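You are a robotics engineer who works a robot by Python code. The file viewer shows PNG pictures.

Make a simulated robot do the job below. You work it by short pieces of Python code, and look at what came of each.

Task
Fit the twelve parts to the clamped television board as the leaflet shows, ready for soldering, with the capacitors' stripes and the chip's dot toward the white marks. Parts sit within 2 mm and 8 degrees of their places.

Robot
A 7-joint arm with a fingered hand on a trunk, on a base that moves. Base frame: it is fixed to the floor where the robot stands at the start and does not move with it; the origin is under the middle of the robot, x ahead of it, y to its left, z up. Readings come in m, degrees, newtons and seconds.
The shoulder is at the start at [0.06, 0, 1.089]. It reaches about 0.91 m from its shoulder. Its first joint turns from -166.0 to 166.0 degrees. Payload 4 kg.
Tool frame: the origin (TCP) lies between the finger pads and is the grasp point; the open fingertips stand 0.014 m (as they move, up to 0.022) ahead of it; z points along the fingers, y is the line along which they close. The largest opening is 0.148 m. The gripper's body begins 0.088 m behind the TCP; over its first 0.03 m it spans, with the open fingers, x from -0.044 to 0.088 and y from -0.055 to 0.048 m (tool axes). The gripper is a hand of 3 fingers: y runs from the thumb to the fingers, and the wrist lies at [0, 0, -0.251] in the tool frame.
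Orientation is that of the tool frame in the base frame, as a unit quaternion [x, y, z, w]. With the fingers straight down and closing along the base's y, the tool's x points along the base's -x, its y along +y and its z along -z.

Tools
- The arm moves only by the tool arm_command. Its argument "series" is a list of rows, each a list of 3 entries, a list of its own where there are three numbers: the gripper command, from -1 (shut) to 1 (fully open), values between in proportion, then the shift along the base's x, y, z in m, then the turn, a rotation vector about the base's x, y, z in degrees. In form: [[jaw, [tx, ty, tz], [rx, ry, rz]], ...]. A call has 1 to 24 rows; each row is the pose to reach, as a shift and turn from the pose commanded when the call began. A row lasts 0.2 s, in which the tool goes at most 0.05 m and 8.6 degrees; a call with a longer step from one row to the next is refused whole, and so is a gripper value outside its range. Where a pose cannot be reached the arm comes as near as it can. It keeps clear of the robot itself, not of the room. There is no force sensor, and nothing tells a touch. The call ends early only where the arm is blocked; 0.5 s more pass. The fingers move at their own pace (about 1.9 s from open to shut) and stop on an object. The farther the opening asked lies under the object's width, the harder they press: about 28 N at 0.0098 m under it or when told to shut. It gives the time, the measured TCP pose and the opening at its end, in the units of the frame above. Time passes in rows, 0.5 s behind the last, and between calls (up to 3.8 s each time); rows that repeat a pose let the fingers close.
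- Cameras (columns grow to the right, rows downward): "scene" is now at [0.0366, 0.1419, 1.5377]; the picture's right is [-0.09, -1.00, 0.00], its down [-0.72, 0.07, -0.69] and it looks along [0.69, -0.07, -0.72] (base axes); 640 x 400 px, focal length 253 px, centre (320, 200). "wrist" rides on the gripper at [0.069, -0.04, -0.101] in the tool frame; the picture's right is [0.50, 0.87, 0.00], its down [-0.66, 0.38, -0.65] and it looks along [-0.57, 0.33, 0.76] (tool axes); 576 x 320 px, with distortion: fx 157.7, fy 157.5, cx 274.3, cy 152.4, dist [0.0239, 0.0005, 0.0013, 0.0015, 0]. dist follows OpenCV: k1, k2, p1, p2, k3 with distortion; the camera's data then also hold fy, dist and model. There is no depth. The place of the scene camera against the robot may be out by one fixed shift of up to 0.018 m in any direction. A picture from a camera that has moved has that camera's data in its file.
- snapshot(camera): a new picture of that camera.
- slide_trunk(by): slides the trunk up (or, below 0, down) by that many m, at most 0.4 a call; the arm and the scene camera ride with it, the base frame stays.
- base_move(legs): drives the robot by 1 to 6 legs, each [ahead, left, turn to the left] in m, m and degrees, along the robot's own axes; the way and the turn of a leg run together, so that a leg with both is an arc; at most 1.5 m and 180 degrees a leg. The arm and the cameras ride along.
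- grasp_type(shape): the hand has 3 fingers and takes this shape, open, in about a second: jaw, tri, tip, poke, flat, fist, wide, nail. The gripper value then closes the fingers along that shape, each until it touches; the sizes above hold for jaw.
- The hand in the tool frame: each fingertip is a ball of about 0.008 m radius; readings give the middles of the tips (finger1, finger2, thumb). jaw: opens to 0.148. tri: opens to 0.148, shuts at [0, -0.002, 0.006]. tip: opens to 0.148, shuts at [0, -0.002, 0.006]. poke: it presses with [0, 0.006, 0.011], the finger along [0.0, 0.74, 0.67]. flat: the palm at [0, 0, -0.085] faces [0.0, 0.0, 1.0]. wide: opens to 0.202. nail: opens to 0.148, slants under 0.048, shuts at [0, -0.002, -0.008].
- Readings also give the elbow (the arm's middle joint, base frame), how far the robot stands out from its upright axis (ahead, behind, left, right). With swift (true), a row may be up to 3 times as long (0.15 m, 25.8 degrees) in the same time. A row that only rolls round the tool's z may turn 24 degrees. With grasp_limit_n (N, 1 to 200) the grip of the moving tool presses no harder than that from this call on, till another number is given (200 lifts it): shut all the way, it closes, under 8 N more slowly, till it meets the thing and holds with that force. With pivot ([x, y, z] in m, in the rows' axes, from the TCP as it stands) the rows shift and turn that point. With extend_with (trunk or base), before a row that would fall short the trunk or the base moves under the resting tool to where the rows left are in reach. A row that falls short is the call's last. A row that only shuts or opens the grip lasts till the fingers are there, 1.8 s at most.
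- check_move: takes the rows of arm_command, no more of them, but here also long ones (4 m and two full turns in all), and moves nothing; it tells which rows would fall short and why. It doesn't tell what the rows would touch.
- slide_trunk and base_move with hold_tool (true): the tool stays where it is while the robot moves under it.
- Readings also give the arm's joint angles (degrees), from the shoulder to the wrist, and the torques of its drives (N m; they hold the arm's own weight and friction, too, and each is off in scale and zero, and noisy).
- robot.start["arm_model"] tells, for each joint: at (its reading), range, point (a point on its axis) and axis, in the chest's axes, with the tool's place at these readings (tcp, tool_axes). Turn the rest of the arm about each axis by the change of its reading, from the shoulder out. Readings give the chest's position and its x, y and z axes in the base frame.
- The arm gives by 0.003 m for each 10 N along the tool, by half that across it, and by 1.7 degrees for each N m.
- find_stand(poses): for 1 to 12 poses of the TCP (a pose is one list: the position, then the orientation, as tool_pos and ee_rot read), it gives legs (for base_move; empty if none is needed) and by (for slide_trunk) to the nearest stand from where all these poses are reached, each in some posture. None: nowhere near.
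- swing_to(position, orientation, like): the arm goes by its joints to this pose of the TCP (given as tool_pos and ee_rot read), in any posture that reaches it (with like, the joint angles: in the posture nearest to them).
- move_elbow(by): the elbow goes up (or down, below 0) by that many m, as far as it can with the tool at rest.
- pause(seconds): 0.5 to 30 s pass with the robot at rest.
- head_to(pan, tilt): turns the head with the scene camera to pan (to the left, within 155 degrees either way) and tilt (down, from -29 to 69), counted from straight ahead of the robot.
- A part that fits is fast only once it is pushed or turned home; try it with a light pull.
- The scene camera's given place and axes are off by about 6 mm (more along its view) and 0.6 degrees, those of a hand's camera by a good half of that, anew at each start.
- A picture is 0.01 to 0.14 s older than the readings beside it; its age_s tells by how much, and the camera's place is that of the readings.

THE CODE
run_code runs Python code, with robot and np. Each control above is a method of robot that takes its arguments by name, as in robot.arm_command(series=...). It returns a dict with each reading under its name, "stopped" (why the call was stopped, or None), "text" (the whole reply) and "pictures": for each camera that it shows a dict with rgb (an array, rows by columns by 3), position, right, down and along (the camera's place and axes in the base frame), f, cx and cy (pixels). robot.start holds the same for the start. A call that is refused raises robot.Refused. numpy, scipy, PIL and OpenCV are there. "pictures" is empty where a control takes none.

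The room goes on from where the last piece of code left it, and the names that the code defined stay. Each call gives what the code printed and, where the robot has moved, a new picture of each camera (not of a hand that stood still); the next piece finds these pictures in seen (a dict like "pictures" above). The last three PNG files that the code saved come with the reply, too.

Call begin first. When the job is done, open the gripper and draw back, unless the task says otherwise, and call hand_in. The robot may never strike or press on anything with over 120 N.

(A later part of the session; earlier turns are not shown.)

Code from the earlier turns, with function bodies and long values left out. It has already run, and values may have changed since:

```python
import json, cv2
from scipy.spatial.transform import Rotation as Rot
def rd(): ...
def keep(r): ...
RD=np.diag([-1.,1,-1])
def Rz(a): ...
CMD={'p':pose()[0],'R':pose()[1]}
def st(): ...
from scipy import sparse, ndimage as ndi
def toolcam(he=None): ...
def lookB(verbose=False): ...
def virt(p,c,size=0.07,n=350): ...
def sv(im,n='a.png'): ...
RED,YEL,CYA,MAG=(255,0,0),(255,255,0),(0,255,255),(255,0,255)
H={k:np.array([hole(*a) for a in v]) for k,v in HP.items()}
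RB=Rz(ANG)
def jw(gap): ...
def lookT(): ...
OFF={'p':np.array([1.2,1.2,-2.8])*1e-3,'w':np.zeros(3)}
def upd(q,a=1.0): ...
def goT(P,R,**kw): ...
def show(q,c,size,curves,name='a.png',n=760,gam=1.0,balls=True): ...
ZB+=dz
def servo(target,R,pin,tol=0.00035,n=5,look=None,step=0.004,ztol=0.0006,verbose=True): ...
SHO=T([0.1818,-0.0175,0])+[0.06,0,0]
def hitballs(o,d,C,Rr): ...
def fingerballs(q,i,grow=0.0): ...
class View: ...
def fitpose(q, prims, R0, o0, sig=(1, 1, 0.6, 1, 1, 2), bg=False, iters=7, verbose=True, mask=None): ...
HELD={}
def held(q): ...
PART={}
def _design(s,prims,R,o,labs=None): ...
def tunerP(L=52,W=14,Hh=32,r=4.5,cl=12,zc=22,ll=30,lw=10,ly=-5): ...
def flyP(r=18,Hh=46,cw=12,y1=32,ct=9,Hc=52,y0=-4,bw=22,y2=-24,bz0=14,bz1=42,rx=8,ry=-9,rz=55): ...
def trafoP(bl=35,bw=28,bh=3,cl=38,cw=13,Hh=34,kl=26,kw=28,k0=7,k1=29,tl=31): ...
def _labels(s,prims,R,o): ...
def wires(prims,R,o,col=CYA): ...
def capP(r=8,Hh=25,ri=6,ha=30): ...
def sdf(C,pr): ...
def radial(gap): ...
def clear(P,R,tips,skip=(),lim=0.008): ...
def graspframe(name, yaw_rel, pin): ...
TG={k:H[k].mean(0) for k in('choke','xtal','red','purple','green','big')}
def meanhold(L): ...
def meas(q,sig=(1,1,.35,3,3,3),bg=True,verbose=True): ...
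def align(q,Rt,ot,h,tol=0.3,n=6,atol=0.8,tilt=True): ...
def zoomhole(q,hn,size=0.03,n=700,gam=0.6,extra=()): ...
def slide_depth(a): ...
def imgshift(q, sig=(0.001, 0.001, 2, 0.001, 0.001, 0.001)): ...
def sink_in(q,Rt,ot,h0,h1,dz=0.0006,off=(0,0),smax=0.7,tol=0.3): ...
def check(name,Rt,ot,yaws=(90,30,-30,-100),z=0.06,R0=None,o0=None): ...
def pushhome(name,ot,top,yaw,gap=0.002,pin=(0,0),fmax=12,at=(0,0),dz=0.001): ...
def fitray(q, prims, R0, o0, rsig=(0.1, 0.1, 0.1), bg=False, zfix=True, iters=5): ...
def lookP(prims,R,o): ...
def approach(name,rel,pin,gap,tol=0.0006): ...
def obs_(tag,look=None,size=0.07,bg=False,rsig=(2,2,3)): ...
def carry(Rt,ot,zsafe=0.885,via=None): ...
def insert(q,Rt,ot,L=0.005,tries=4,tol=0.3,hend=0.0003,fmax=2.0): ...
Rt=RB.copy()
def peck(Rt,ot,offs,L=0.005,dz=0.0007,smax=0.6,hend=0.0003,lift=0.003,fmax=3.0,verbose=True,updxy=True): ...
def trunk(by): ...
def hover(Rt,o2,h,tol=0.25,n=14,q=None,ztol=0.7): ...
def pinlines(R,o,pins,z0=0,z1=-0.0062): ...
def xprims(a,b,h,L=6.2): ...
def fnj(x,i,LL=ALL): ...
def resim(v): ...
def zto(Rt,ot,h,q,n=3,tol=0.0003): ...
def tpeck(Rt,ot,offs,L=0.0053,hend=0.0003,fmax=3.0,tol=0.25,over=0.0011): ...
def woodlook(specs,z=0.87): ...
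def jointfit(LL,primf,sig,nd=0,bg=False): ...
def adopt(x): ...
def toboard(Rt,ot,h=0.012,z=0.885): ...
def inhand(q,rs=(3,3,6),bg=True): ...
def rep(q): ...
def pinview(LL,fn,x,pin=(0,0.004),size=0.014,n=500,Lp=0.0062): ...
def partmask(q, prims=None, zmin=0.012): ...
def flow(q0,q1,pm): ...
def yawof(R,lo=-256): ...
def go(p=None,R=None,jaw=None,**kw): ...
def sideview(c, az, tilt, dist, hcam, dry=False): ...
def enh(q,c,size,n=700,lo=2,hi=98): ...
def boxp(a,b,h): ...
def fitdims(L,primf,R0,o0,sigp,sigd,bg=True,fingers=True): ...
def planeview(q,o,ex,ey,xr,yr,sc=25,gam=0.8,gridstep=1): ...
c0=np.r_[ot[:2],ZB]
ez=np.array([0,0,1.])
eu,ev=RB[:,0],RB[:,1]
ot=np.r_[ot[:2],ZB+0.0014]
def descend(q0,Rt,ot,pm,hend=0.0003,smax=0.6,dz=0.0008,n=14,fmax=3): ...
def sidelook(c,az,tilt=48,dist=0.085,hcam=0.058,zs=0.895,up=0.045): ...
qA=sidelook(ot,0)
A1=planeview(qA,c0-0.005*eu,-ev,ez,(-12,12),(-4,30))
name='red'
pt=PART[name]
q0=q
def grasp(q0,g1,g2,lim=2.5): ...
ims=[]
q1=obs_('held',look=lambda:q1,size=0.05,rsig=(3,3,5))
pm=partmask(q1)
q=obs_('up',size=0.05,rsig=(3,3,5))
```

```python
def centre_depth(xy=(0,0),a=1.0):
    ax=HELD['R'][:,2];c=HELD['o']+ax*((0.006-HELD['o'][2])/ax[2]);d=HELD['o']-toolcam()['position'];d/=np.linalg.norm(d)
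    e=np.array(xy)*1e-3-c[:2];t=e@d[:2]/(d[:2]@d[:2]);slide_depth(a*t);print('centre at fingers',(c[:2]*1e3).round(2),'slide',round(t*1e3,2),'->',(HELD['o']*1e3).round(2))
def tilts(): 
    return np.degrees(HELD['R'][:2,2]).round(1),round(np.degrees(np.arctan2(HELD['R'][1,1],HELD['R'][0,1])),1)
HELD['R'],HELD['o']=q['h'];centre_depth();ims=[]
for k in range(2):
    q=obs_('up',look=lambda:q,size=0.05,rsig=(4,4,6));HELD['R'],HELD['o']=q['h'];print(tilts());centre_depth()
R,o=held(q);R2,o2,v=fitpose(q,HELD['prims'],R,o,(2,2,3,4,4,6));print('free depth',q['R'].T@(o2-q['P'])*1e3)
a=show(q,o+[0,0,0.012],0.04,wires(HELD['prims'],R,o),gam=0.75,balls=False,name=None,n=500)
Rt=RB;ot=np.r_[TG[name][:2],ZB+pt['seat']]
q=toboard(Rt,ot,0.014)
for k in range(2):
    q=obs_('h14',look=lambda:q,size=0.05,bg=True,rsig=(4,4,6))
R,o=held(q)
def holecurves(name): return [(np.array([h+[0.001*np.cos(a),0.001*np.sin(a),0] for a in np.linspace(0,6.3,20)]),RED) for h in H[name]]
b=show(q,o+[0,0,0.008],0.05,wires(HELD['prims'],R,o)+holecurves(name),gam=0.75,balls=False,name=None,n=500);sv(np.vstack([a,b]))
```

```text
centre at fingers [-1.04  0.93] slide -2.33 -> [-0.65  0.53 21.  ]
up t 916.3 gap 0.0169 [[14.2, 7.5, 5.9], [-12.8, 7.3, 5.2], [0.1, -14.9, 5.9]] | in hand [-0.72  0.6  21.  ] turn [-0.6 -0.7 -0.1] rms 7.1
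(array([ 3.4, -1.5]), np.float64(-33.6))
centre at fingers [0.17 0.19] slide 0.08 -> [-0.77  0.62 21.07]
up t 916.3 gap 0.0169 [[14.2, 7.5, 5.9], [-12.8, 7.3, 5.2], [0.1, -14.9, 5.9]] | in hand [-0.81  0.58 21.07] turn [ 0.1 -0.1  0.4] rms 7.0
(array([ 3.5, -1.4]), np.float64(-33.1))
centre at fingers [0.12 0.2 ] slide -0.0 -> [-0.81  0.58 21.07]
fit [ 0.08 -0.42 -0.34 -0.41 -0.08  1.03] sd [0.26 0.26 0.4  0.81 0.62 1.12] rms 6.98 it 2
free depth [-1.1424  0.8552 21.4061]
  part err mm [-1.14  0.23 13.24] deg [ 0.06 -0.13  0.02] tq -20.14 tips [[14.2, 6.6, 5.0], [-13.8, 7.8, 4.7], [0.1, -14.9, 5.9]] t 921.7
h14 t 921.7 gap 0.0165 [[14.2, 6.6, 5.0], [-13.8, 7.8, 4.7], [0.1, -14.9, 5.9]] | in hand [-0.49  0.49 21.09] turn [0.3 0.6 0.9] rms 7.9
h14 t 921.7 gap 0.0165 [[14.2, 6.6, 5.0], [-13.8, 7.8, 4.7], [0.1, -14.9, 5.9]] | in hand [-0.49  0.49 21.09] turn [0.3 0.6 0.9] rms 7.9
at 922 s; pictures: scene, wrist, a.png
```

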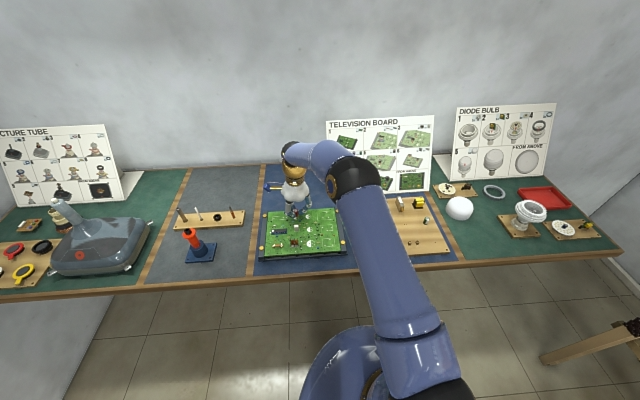

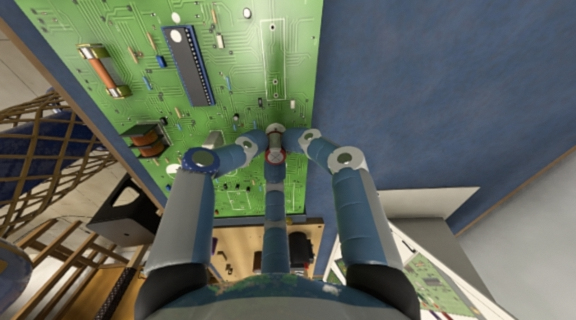

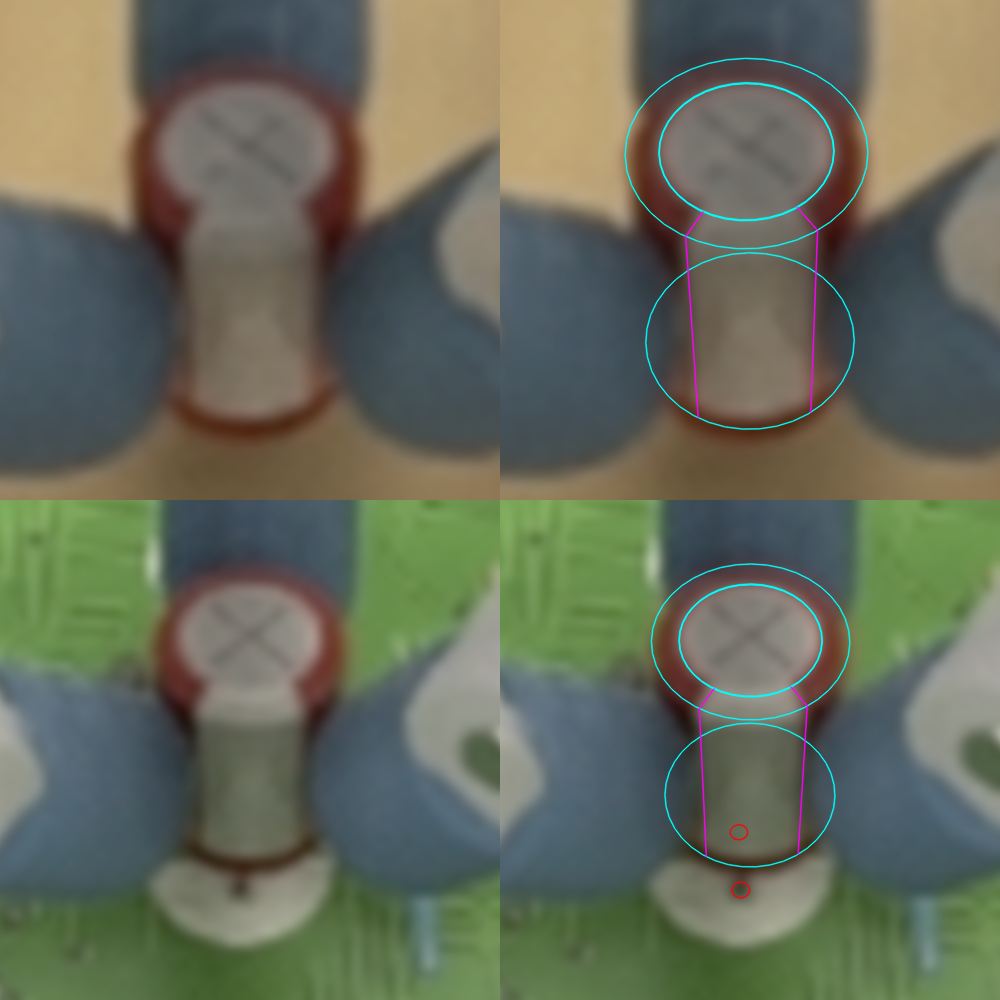

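```python
def zmask(q,z0,z1,R=None,o=None,qf=None,dil=1,rmax=9):
    if R is None: R,o=held(q)
    qf=qf or q;qq=dict(q);qq['tips']=qf['tips']
    v=View(qq,HELD['prims'],R,o);lab,t=v.labels(HELD['prims'],R,o)
    X=(q['position']+v.d*np.where(np.isfinite(t),t,9)[:,None]-o)@R;sel=(lab>=0)&(X[:,2]>z0)&(X[:,2]<z1)&(np.hypot(X[:,0],X[:,1])<rmax)
    m=ndi.binary_dilation(v.down(sel)>0.3,iterations=dil)
    tf=np.min([hitballs(q['position'],v.d,*fingerballs(qq,i)) for i in(0,2)],0);m&=~ndi.binary_dilation(v.down(np.isfinite(tf)&(tf<t+0.003))>0.05,iterations=1)
    ys,xs=np.nonzero(m);return xs+v.box[0],ys+v.box[1],np.nanmean(np.where(sel[:,None],X,np.nan),0)
R0=q0['R'].T@pt['R'];print(R0.round(3))
mt=zmask(q0,0.0255,0.03,pt['R'],pt['o'],q,rmax=0.0064);mb=zmask(q0,-1,0.004,pt['R'],pt['o'],q,dil=1)
print(len(mt[0]),len(mb[0]),mt[2],mb[2])
for qq in(q1,q): print(flow(q0,qq,mt).round(2),flow(q0,qq,mb).round(2))
# cap profile: side-by-side of raw crops
def crop(q,box=(255,120,295,172),k=12,gam=0.7): return cv2.resize((255*(q['rgb'][box[1]:box[3],box[0]:box[2]]/255.)**gam).astype(np.uint8)[::-1,::-1],None,fx=k,fy=k,interpolation=cv2.INTER_CUBIC)
im=np.hstack([crop(a) for a in(q0,q1,q)]);im[::48]=255;sv(im)
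```

```text
[[ 0.498  0.867  0.003]
 [ 0.867 -0.498 -0.003]
 [-0.001  0.004 -1.   ]]
196 73 [0.     0.0001 0.0258] [0.     0.0072 0.002 ]
[ 1.36 -0.92] [ 1.95 -0.45]
[ 1.27 -0.53] [ 2.86 -0.16]
at 922 s; pictures: a.png
```

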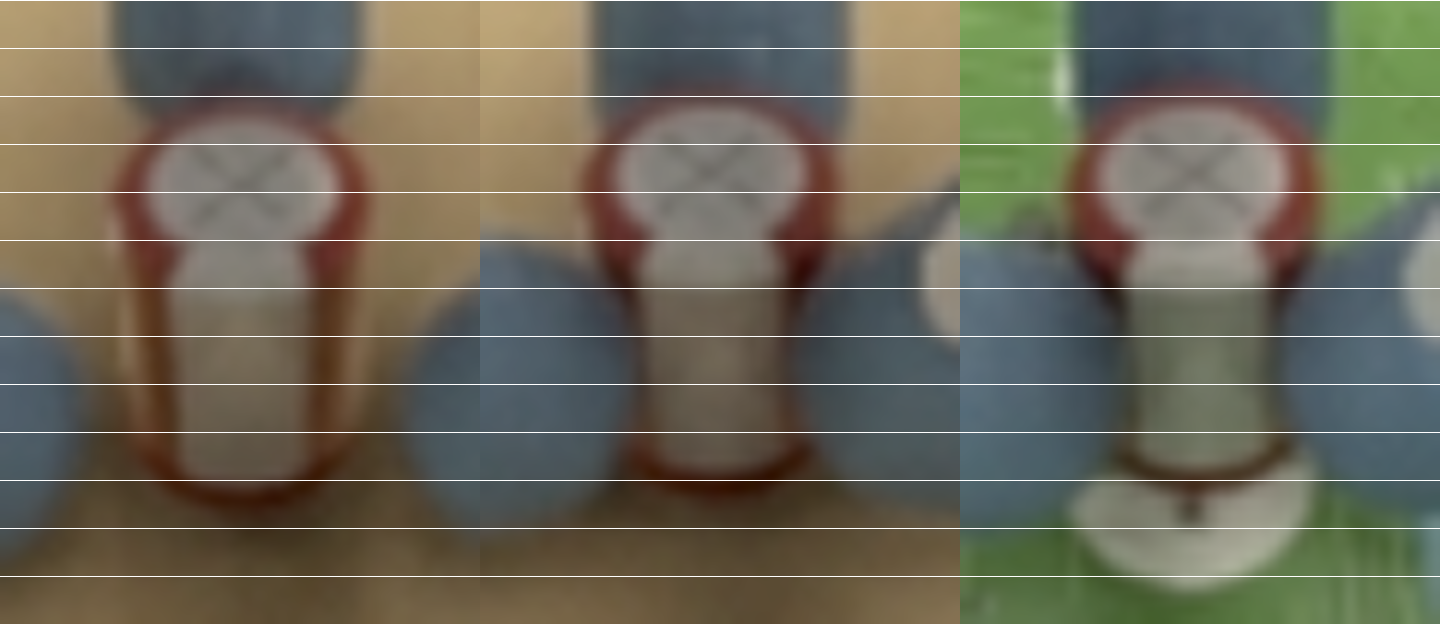

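```python
def settilt(tx,ty):
    ax=np.array([np.radians(tx),np.radians(ty),-1]);ax/=np.linalg.norm(ax);a0=HELD['R'][:,2];w=np.cross(a0,ax)
    c=HELD['o']+a0*0.013;HELD['R']=Rot.from_rotvec(w).as_matrix()@HELD['R'];HELD['o']=c-ax*0.013
settilt(1.4,0.2)
for k in range(2):
    R,o=held(q);R2,o2,v=fitray(q,HELD['prims'],R,o,(.01,.01,4),True);HELD['R'],HELD['o']=q['R'].T@R2,q['R'].T@(o2-q['P']);centre_depth();print(tilts())
q=hover(Rt,ot,0.0085,q=q,tol=0.3);q2=q;pm=partmask(q2,zmin=0.02);print()
q=descend(q2,Rt,ot,pm,smax=0.7)
R,o=held(q);o=o+[0,0,q['flow'][0]*1e-3]
show(q,ot+[0,0,0.014],0.045,wires(HELD['prims'],R,o)+holecurves(name),gam=0.75,balls=False,n=600)
```

```text
centre at fingers [0.28 0.13] slide 0.3 -> [-0.23  0.19 21.36]
(array([1.3, 0.1]), np.float64(-31.0))
centre at fingers [0.13 0.28] slide -0.06 -> [-0.2   0.24 21.31]
(array([1.3, 0.1]), np.float64(-30.2))
 hover [-0.26 -0.06  8.96] [ 0.6  0.1 -0.2] moves 8 
   [-0.05  0.1   8.28] yaw -0.3 flow [0.04 0.09] dtq -0.1 30
   [0.03 0.2  7.23] yaw -0.2 flow [0.2  0.08] dtq -0.1 31
   [0.01 0.22 7.19] yaw -0.2 flow [0.2 0.1] dtq -0.1 31
   [0.07 0.02 6.12] yaw -0.3 flow [ 0.46 -0.17] dtq 0.6 36
   [ 0.12 -0.26  5.6 ] yaw -0.3 flow [ 0.41 -0.27] dtq 0.6 33
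   [ 0.16 -0.19  5.05] yaw -0.3 flow [ 0.78 -0.28] dtq 1.0 33
at 931 s; pictures: scene, wrist, a.png
```

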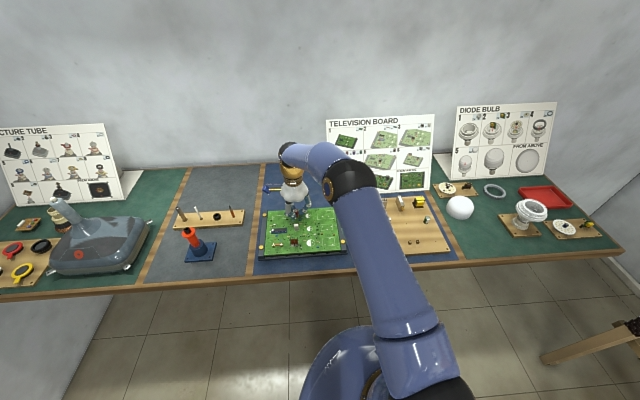

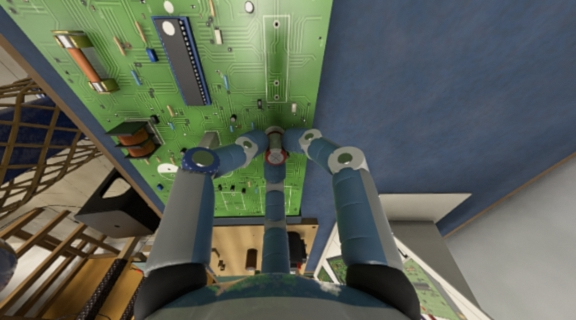

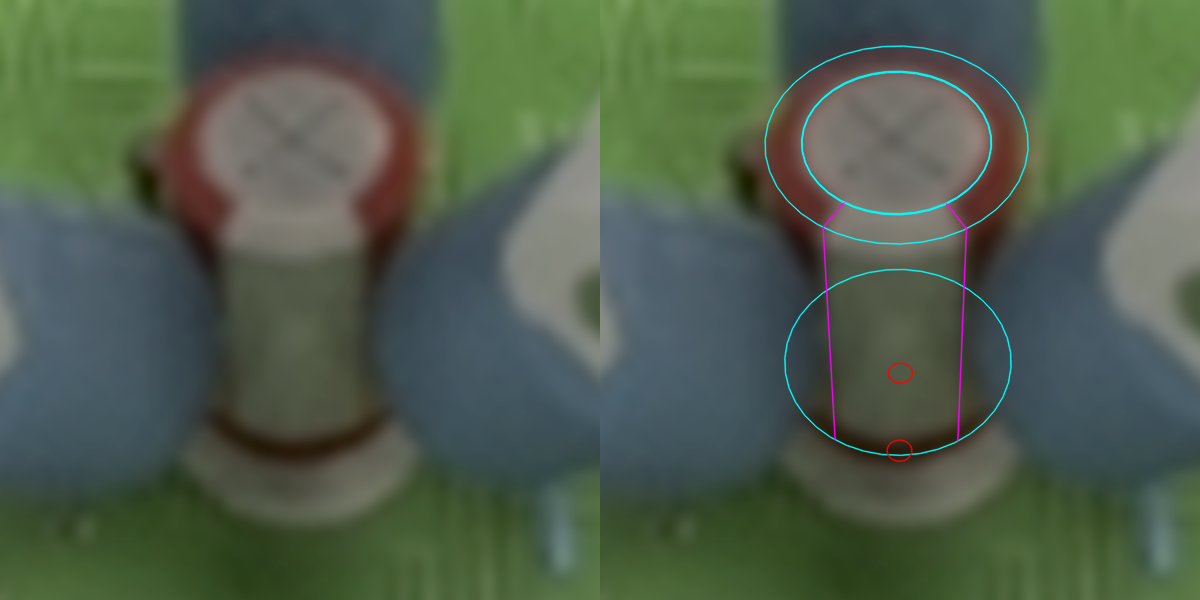

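```python
def release(g1,g2,h,size=0.045):
    qh=lookB();pm=partmask(qh,zmin=0.02)
    go(jaw=jw(g1),hold=3,grasp_limit_n=2);qa=lookB();print('rel1',flow(qh,qa,pm).round(2))
    go(jaw=jw(g2),hold=3,grasp_limit_n=2);qb=lookB();print('rel2',flow(qa,qb,pm).round(2))
    ims=[show(qq,ot+[0,0,size*0.33],size,wires(HELD['prims'],Rt,ot+[0,0,h]),gam=0.7,balls=False,name=None,n=480) for qq in(qh,qa,qb)]
    sv(np.hstack([np.vstack([im[:,:480],im[:,480:]]) for im in ims]));return qb
trunk(-0.0008);q=lookB();print((held(q)[1]-ot)*1e3,flow(q2,q,pm),q['tq'][1]-q2['tq'][1])
q=release(0.0205,0.024,0.0055)
```

```text
[ 0.183  -0.1218  4.8638] [ 0.8419 -0.3247] 1.4100000000000001
rel1 [1.47 0.52]
rel2 [-0.03  0.03]
at 934 s; pictures: scene, wrist, a.png
```

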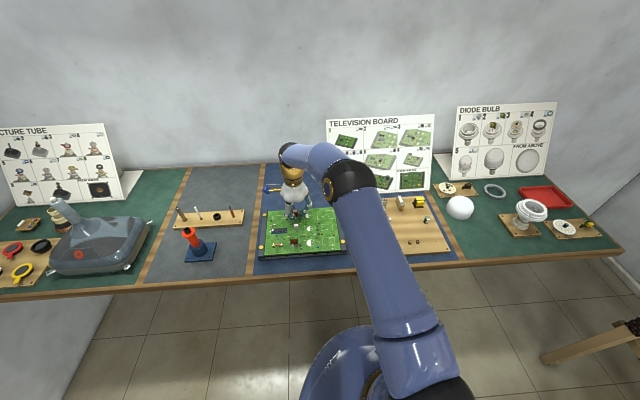

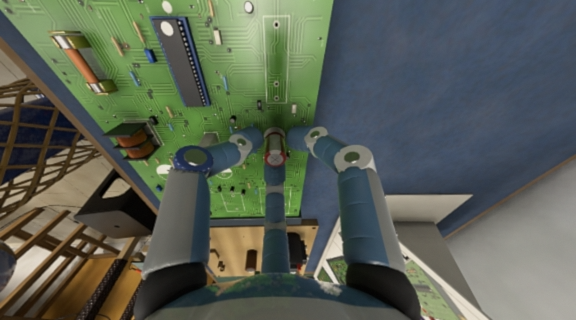

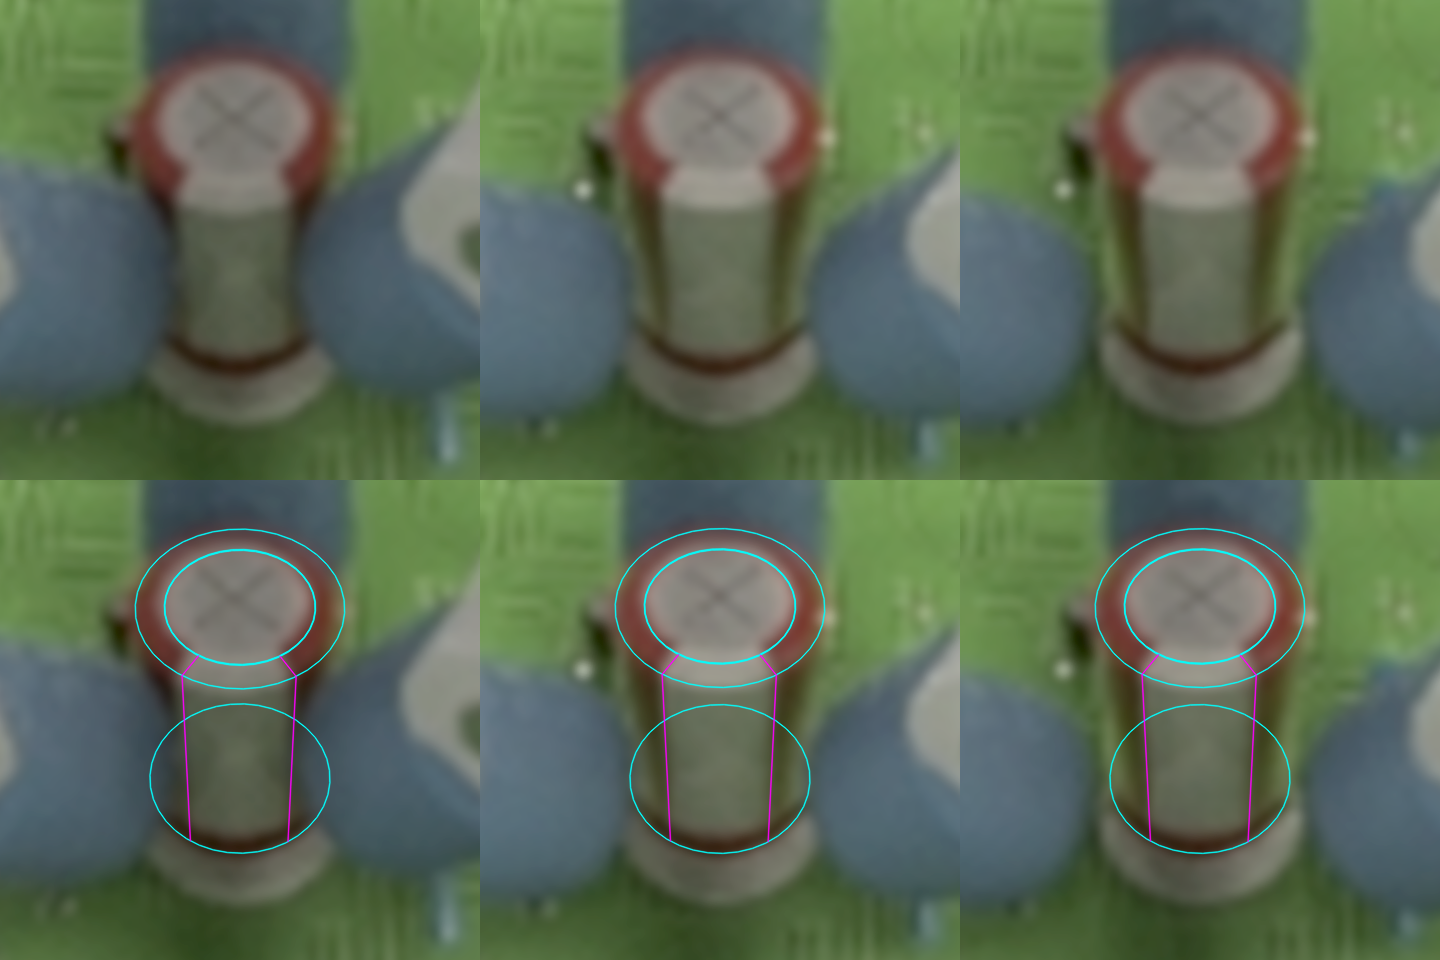

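```python
go(jaw=jw(0.030),hold=0);go(CMD['p']+[0,0,0.04],step=0.008,hold=0)
pt['R'],pt['o']=Rt,ot+[0,0,0.0058];c0=np.r_[ot[:2],ZB]
qA=sidelook(ot,0,hcam=0.062);qB=sidelook(ot,90,hcam=0.062)
A1=planeview(qA,c0,-ev,ez,(-13,13),(-8,38),sc=22);B1=planeview(qB,c0,eu,ez,(-13,13),(-8,38),sc=22)
sv(np.hstack([A1[0],B1[0]]))
```

```text
side 0 17 {'xtal': 42}
side 90 5 {}
at 956 s; pictures: scene, wrist, a.png
```

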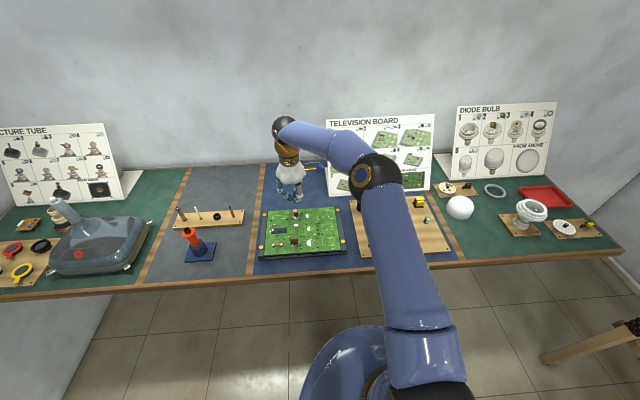

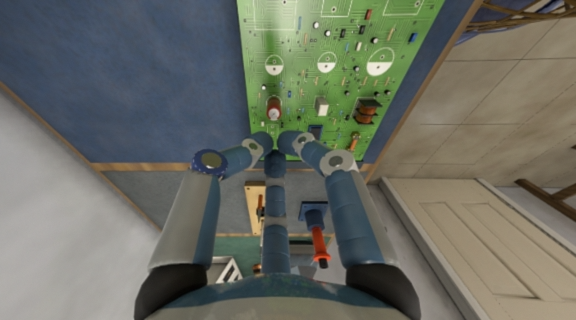

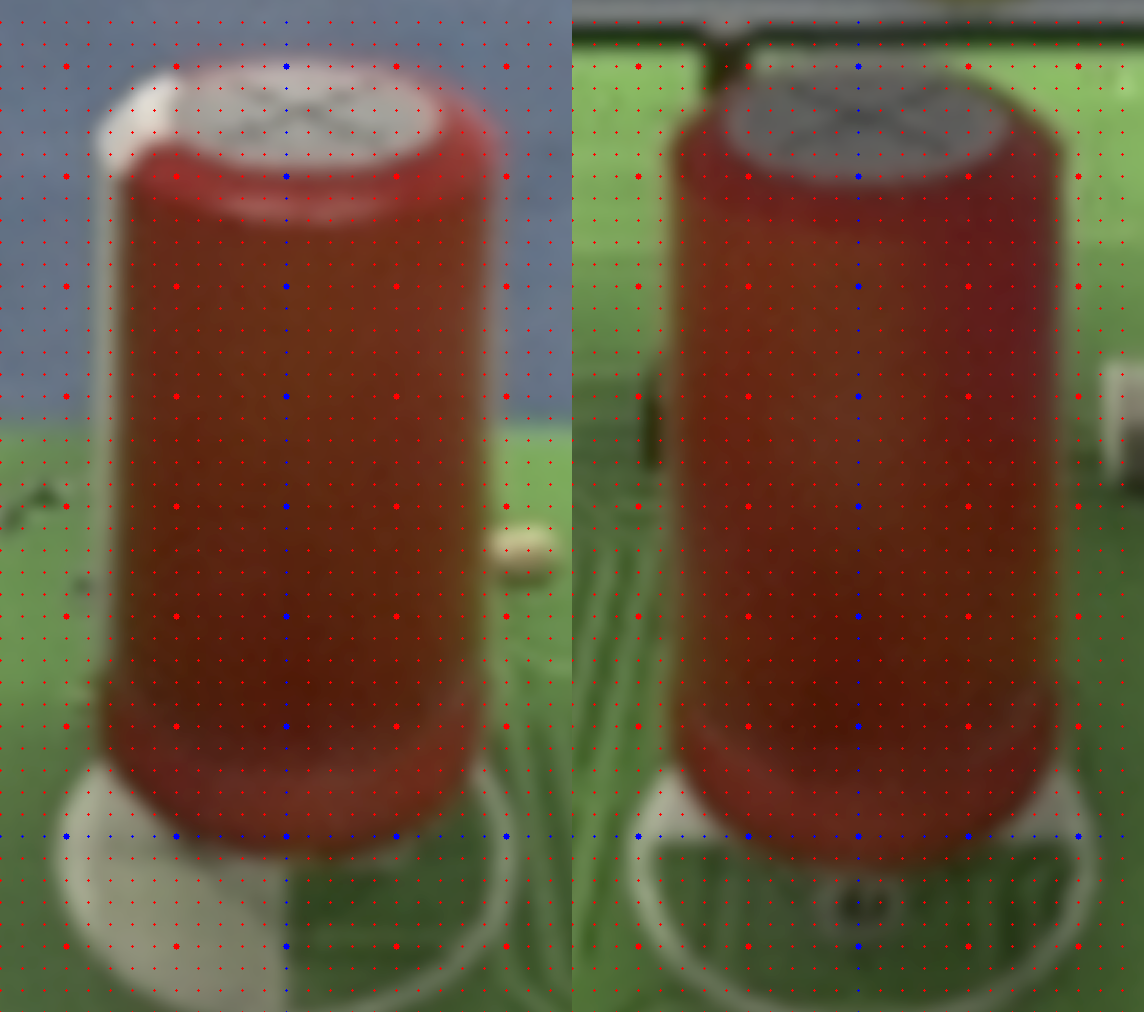

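```python
def press(n,dz,ref,pin,fmax=12,lat=(0,0),t0=None):
    q=lookB();t0=q['tq'][1] if t0 is None else t0;lever=np.linalg.norm((q['P']-SHO)[:2]);L=[]
    for i in range(n):
        e=(q['P']+q['R']@pin-ref)[:2]-np.array(lat);c=-np.clip(0.4*e,-0.0004,0.0004)*(np.linalg.norm(e)>0.0005)
        go(CMD['p']+[c[0],c[1],-dz],hold=2);q=lookB();F=(q['tq'][1]-t0)/lever;L.append(q)
        print('  pos',((q['P']+q['R']@pin-ref)*1e3).round(2),'lag',((q['P']-CMD['p']-OFF['p'])*1e3).round(1),'F~',round(F,1),'n',q['n'])
        if F>fmax: break
    return L
def pushhome(name,ot,top,yaw,gap=0.002,pin=(0,0),fmax=14,at=(0,0),dz=0.001,n=20,zs=0.885):
    RP=RB@Rz(yaw)@RD;PP=np.array([pin[0],pin[1],0.0152]);tp=ot+RB@np.array([at[0],at[1],top])
    go(jaw=jw(gap),hold=0,grasp_limit_n=3)
    h0=max(PART[name]['o'][2]-ot[2],0)
    print('clear',clear(tp-RP@PP,RP,radial(gap),[name]))
    P=tp+[0,0,h0+0.02]-RP@PP
    goT([P[0],P[1],max(P[2],CMD['p'][2])],RP,hold=0)
    if rd()['elbow'][2]<1.22: keep(robot.move_elbow(by=0.15))
    goT(P,RP,hold=2);upd(lookB())
    q=servo(tp+[0,0,h0+0.004],RP,PP,tol=0.0007,ztol=0.001,n=4);upd(q)
    L=press(n,dz,tp,PP,fmax)
    go(CMD['p']+[0,0,0.035],step=0.006,hold=0);return L
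Lp=pushhome(name,ot,0.0257,-100,gap=0.001,at=(0.0002,-0.0004))
go(jaw=0.5,hold=0);L=check(name,Rt,ot,yaws=(-120,-40,40),z=0.065)
```

```text
clear {}
  err mm [-1.15 -1.2   0.23] deg [-0.04 -0.1  -0.21] n 52 tq -20.35 -5.38
  err mm [ 0.21  0.03 -0.45] deg [-0.08 -0.14 -0.23] n 51 tq -20.3 -5.22
  pos [0.25 0.13 7.98] lag [ 0.   0.1 -0.4] F~ -0.3 n 54
  pos [ 0.48 -0.73  7.63] lag [ 0.3 -0.8  0.3] F~ 0.9 n 49
  pos [ 0.52 -0.45  6.41] lag [ 0.5 -0.8  0.1] F~ 1.0 n 51
  pos [0.64 0.35 6.23] lag [ 0.8 -0.2  0.9] F~ 2.8 n 53
  pos [0.62 0.36 6.24] lag [ 1.1 -0.   1.9] F~ 2.9 n 52
  pos [0.12 0.29 5.78] lag [0.8 0.1 2.4] F~ 4.2 n 48
  pos [ 0.2  -0.34  4.97] lag [ 0.9 -0.6  2.6] F~ 5.4 n 53
  pos [ 0.42 -0.14  4.35] lag [ 1.1 -0.4  3. ] F~ 6.1 n 54
  pos [-0.   -0.16  4.13] lag [ 0.7 -0.4  3.8] F~ 6.2 n 54
  pos [ 0.23 -0.02  3.54] lag [ 0.9 -0.3  4.2] F~ 7.9 n 46
  pos [ 0.29 -0.55  1.99] lag [ 1.  -0.8  3.6] F~ 6.6 n 52
  pos [ 0.18 -0.32  1.49] lag [ 0.9 -0.8  4.1] F~ 6.6 n 50
  pos [-0.15 -0.46  1.28] lag [ 0.6 -0.9  4.9] F~ 9.3 n 47
  pos [-0.2  -0.48  1.15] lag [ 0.5 -1.   5.8] F~ 11.4 n 50
  pos [ 0.12 -0.34  1.15] lag [ 0.8 -1.   6.8] F~ 13.4 n 50
  pos [ 0.19 -0.26  1.11] lag [ 0.9 -0.9  7.8] F~ 17.0 n 52
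fit [ 0.1   0.09 -0.17  0.34 -0.16 -0.33] sd [0.11 0.13 0.11 0.32 0.28 0.85] rms 7.73 it 2
red offset mm [0.1  0.09 0.33] deg [ 0.3 -0.2 -0.3] [60, 55, 45]
at 987 s; pictures: scene, wrist, a.png
```

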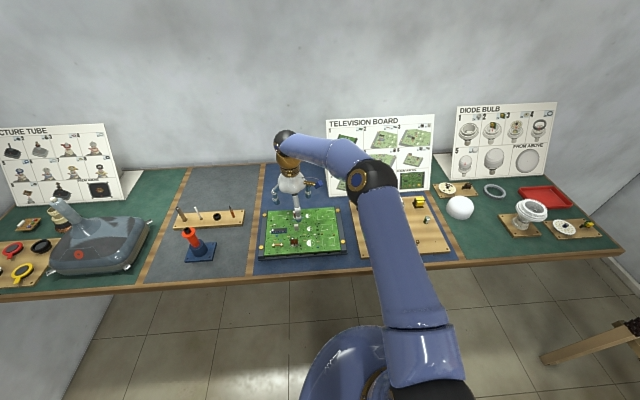

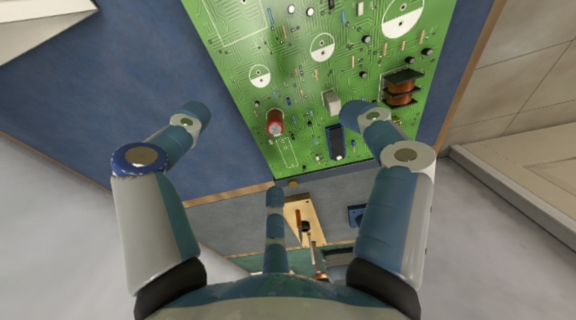

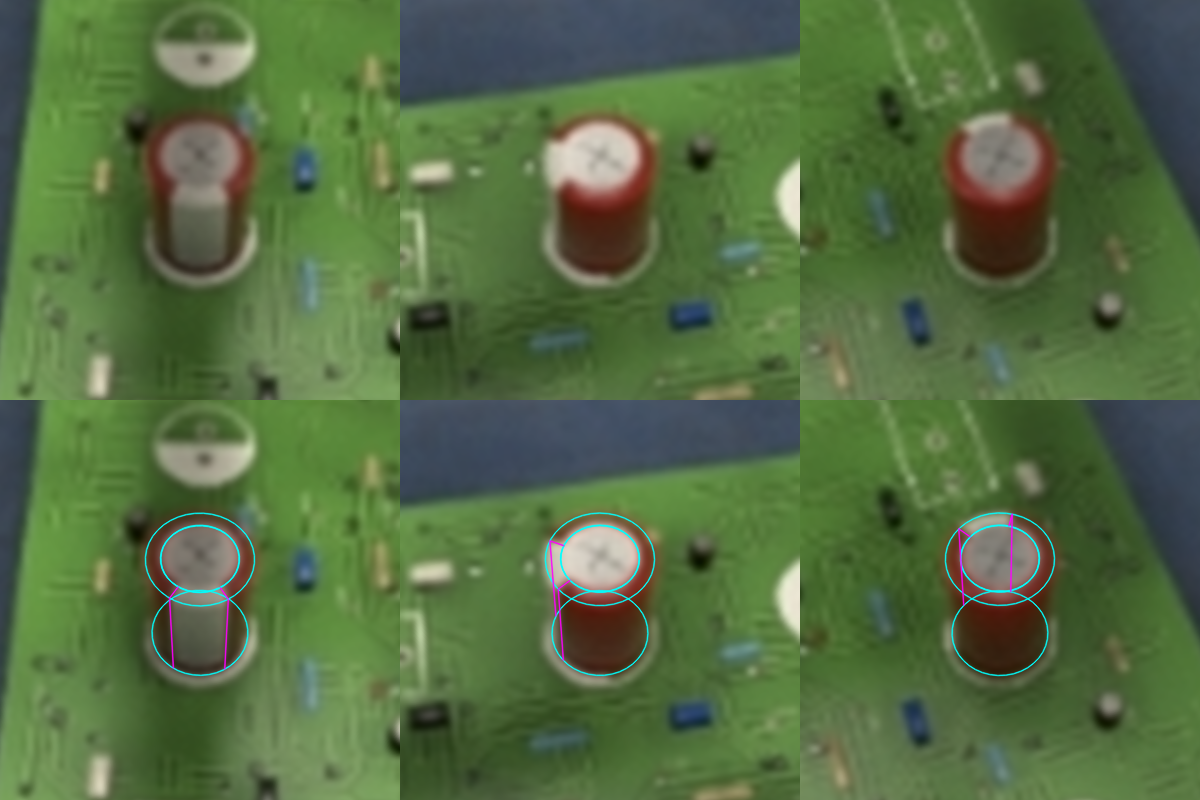

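```python
def takecap(name,psi,zin,dia):
    global ims
    pt=PART[name];q0=approach(name,psi,(0,0,zin),dia+0.010,tol=0.0005);ims=[]
    ims.append((255*(virt(q0,pt['o']+[0,0,.012],0.055,500)['rgb']/255.)**0.75).astype(np.uint8))
    q1=grasp(q0,dia+0.0037,dia-0.0048);pm=partmask(q1)
    for k in range(3):
        go(CMD['p']+[0,0,0.003],step=0.0015,hold=1);q=lookT();print('lift',flow(q1,q,pm).round(2),q['tq'][1])
    go(CMD['p']+[0,0,0.012],step=0.005,hold=3);q=lookT()
    h=pt['prims'][0][3];r=pt['prims'][1][2]
    mt=zmask(q0,h-0.0003,1,pt['R'],pt['o'],q,rmax=r);mb=zmask(q0,-1,0.004,pt['R'],pt['o'],q)
    D=[]
    for m in(mt,mb):
        f_=flow(q0,q,m);C=pt['o']+pt['R']@m[2];l=C-q0['position'];lh=np.r_[l[:2],0];tn=np.linalg.norm(lh)/-l[2];lh/=np.linalg.norm(lh)
        D.append(q0['R'].T@(lh*f_[0]*tn+np.cross(lh,[0,0,1])*f_[1]))
    t=np.degrees((D[0]-D[1])[:2]*1e-3/(h-0.002));t0=np.degrees(HELD['R'][:2,2]);print('top',D[0].round(2),'foot',D[1].round(2),'tilt',t.round(1),t0.round(1))
    HELD['o']=HELD['o']+(D[0]+D[1])/2e3;settilt(*(t+t0))
    for k in range(3):
        R,o=held(q);R2,o2,v=fitray(q,HELD['prims'],R,o,(.01,.01,5));HELD['R'],HELD['o']=q['R'].T@R2,q['R'].T@(o2-q['P']);centre_depth()
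    print(tilts());R,o=held(q);ims.append(show(q,o+[0,0,.012],0.055,wires(HELD['prims'],R,o),name=None,n=500,gam=0.75,balls=False));sv(np.hstack(ims));return q0,q
name='purple';pt=PART[name];q0,q=takecap(name,-135,22,0.0178)
```

```text
clear tray {('purple', 0): np.float64(4.8), ('purple', 1): np.float64(4.8), ('purple', 2): np.float64(4.8)}
[-0.0593  0.9124  0.    ]
  err mm [-0.12  1.06  0.62] deg [0.02 0.31 0.03] n None tq -14.15 -3.54
  err mm [0.28 0.67 0.55] deg [ 0.03 -0.25  0.09] n None tq -14.57 -3.28
  err mm [ 0.16 -0.71 -0.22] deg [ 0.03 -0.2   0.12] n None tq -14.74 -3.29
  err mm [-0.23 -0.66 -0.41] deg [0.1  0.38 0.1 ] n None tq -14.81 -3.2
[-0.0063  0.7861  0.    ] [ 0.4 -0.5 -1.7  0.2  0.8 -0.1 -0.8]
in hand [-0.625   0.3194 21.5942]
g1 [-0.64 -0.11] [[15.7, 9.3, 5.6], [-15.2, 9.0, 5.4], [0.6, -18.3, 6.2]]
g2 [-0.18  0.47] 0.0176 [[13.0, 8.3, 4.4], [-12.7, 8.0, 4.8], [0.3, -15.5, 4.5]]
lift [-0.04 -0.01] -14.78
lift [-0.07 -0.01] -14.37
lift [-0.09 -0.04] -14.47
top [-0.01 -0.64 -0.  ] foot [ 0.87 -0.19  0.  ] tilt [-2.1 -1.1] [0.2 0.3]
centre at fingers [-0.45  0.11] slide -0.76 -> [ 0.45  0.09 20.96]
centre at fingers [ 0.01 -0.13] slide 0.13 -> [ 0.44  0.09 21.07]
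centre at fingers [-0.07 -0.11] slide -0.01 -> [ 0.43  0.08 21.06]
(array([-1.9, -0.7]), np.float64(-45.1))
at 1006 s; pictures: scene, wrist, a.png
```

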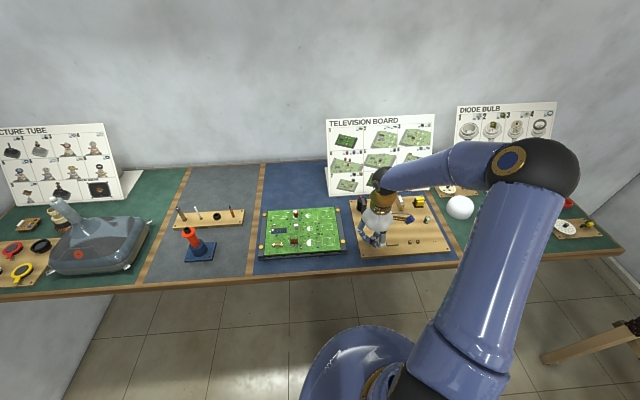

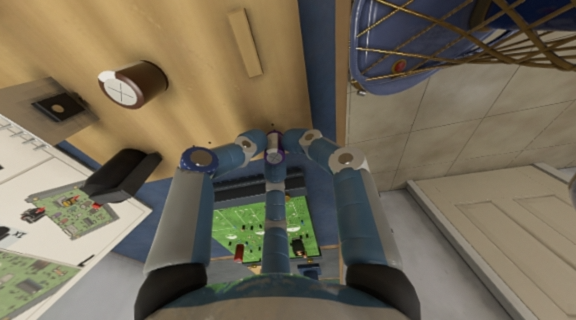

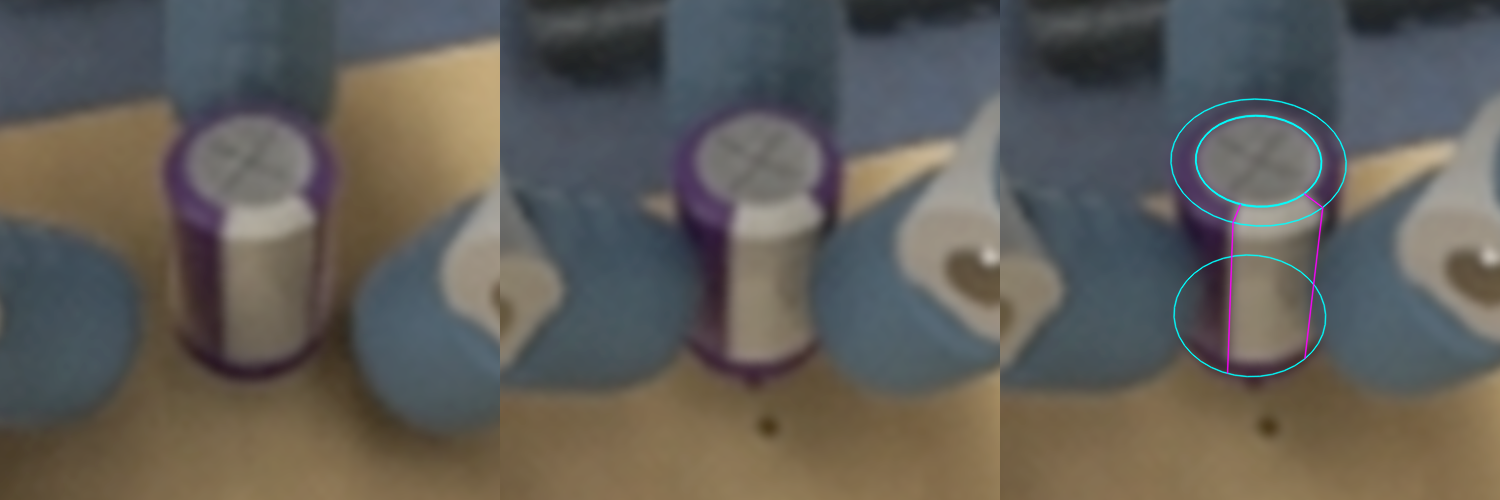

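```python
def putcap(name,h0=0.0085,smax=0.75):
    global Rt,ot,c0,q2,pm,ims
    pt=PART[name];Rt=RB;ot=np.r_[TG[name][:2],ZB+pt['seat']];c0=np.r_[ot[:2],ZB];ims=[]
    Rh=Rt@HELD['R'].T;print('clear',clear(ot-Rh@HELD['o'],Rh,radial(0.03),[name]))
    q=toboard(Rt,ot,0.014,z=0.89)
    R,o=held(q);R2,o2,v=fitray(q,HELD['prims'],R,o,(.01,.01,4),True);h=(q['R'].T@R2,q['R'].T@(o2-q['P']));print('board fit',(h[1]-HELD['o'])*1e3);meanhold([h,(HELD['R'],HELD['o'])]);centre_depth(a=0.5);print(tilts())
    q=hover(Rt,ot,h0,q=q,tol=0.3);q2=q;pm=partmask(q2,zmin=0.02);print()
    q=descend(q2,Rt,ot,pm,smax=smax)
    R,o=held(q);o=o+[0,0,q['flow'][0]*1e-3]
    show(q,ot+[0,0,0.016],0.05,wires(HELD['prims'],R,o)+holecurves(name),gam=0.75,balls=False,n=600);return q
settilt(-1.0,-0.8);q=putcap(name)
```

```text
clear {}
  part err mm [ 1.72  0.94 13.72] deg [-0.12  0.11  0.24] tq -20.62 tips [[12.9, 7.9, 6.0], [-12.8, 7.8, 4.9], [-0.3, -15.1, 4.9]] t 1014.4
board fit [-0.123   0.6478 -0.0064]
centre at fingers [-0.1   0.21] slide -0.32 -> [ 0.25  0.37 20.93]
(array([-1. , -0.8]), np.float64(-45.1))
 hover [ 0.   -0.31  8.04] [-0.1  0.1 -0.2] moves 9 
   [ 0.22 -0.29  6.92] yaw -0.3 flow [0.21 0.21] dtq -0.0 33
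   [ 0.2  -0.27  6.86] yaw -0.3 flow [0.22 0.23] dtq 0.2 31
   [ 0.3  -0.17  6.06] yaw -0.3 flow [0.42 0.23] dtq 0.5 33
   [-0.39  0.    5.5 ] yaw -0.2 flow [0.62 0.48] dtq 0.8 33
   [-0.28  0.19  5.2 ] yaw -0.2 flow [0.58 0.38] dtq 1.5 31
   [-0.25  0.16  4.73] yaw -0.2 flow [0.75 0.36] dtq 1.8 35
   [-0.25 -0.58  3.82] yaw -0.2 flow [1.78 0.41] dtq 2.0 34
at 1025 s; pictures: scene, wrist, a.png
```

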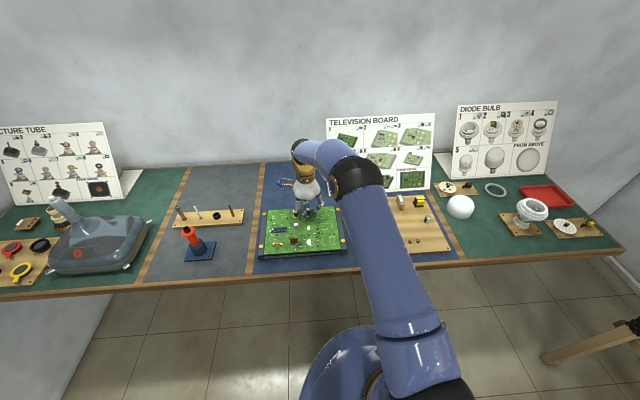

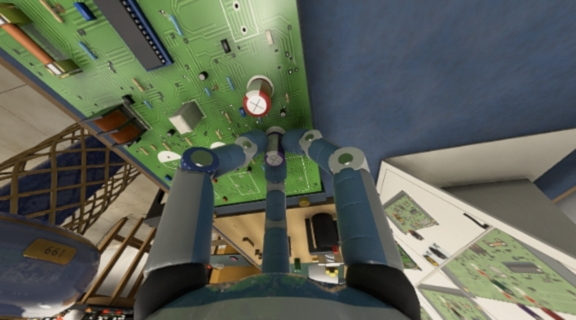

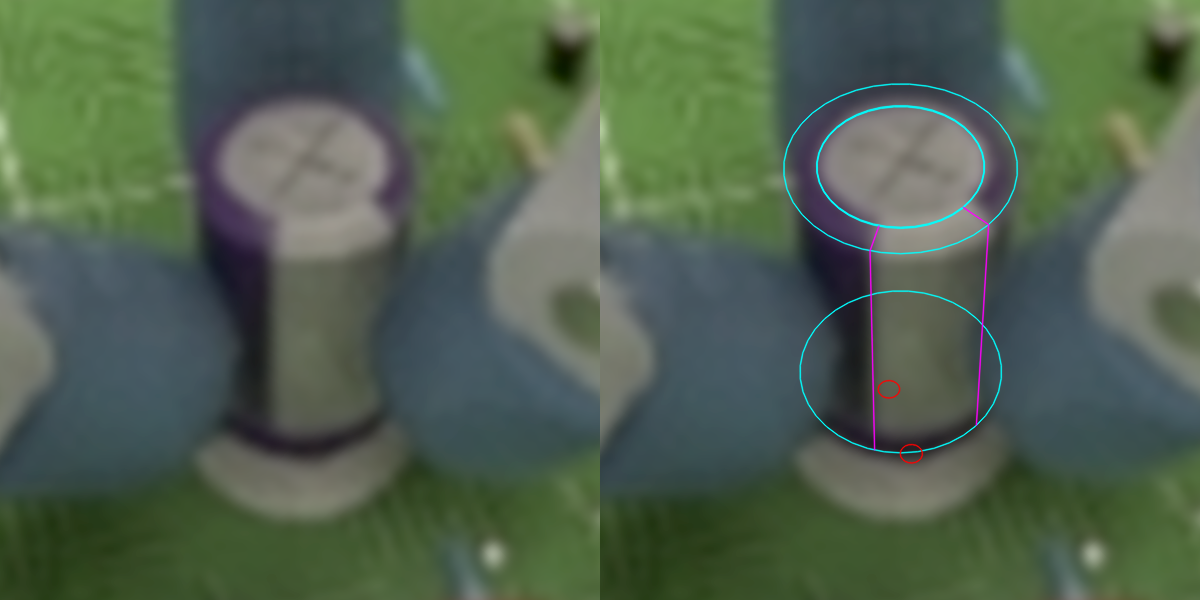

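```python
q=release(0.0205,0.024,0.0056)
```

```text
rel1 [1.78 0.32]
rel2 [-0.12  0.1 ]
at 1027 s; pictures: scene, wrist, a.png
```

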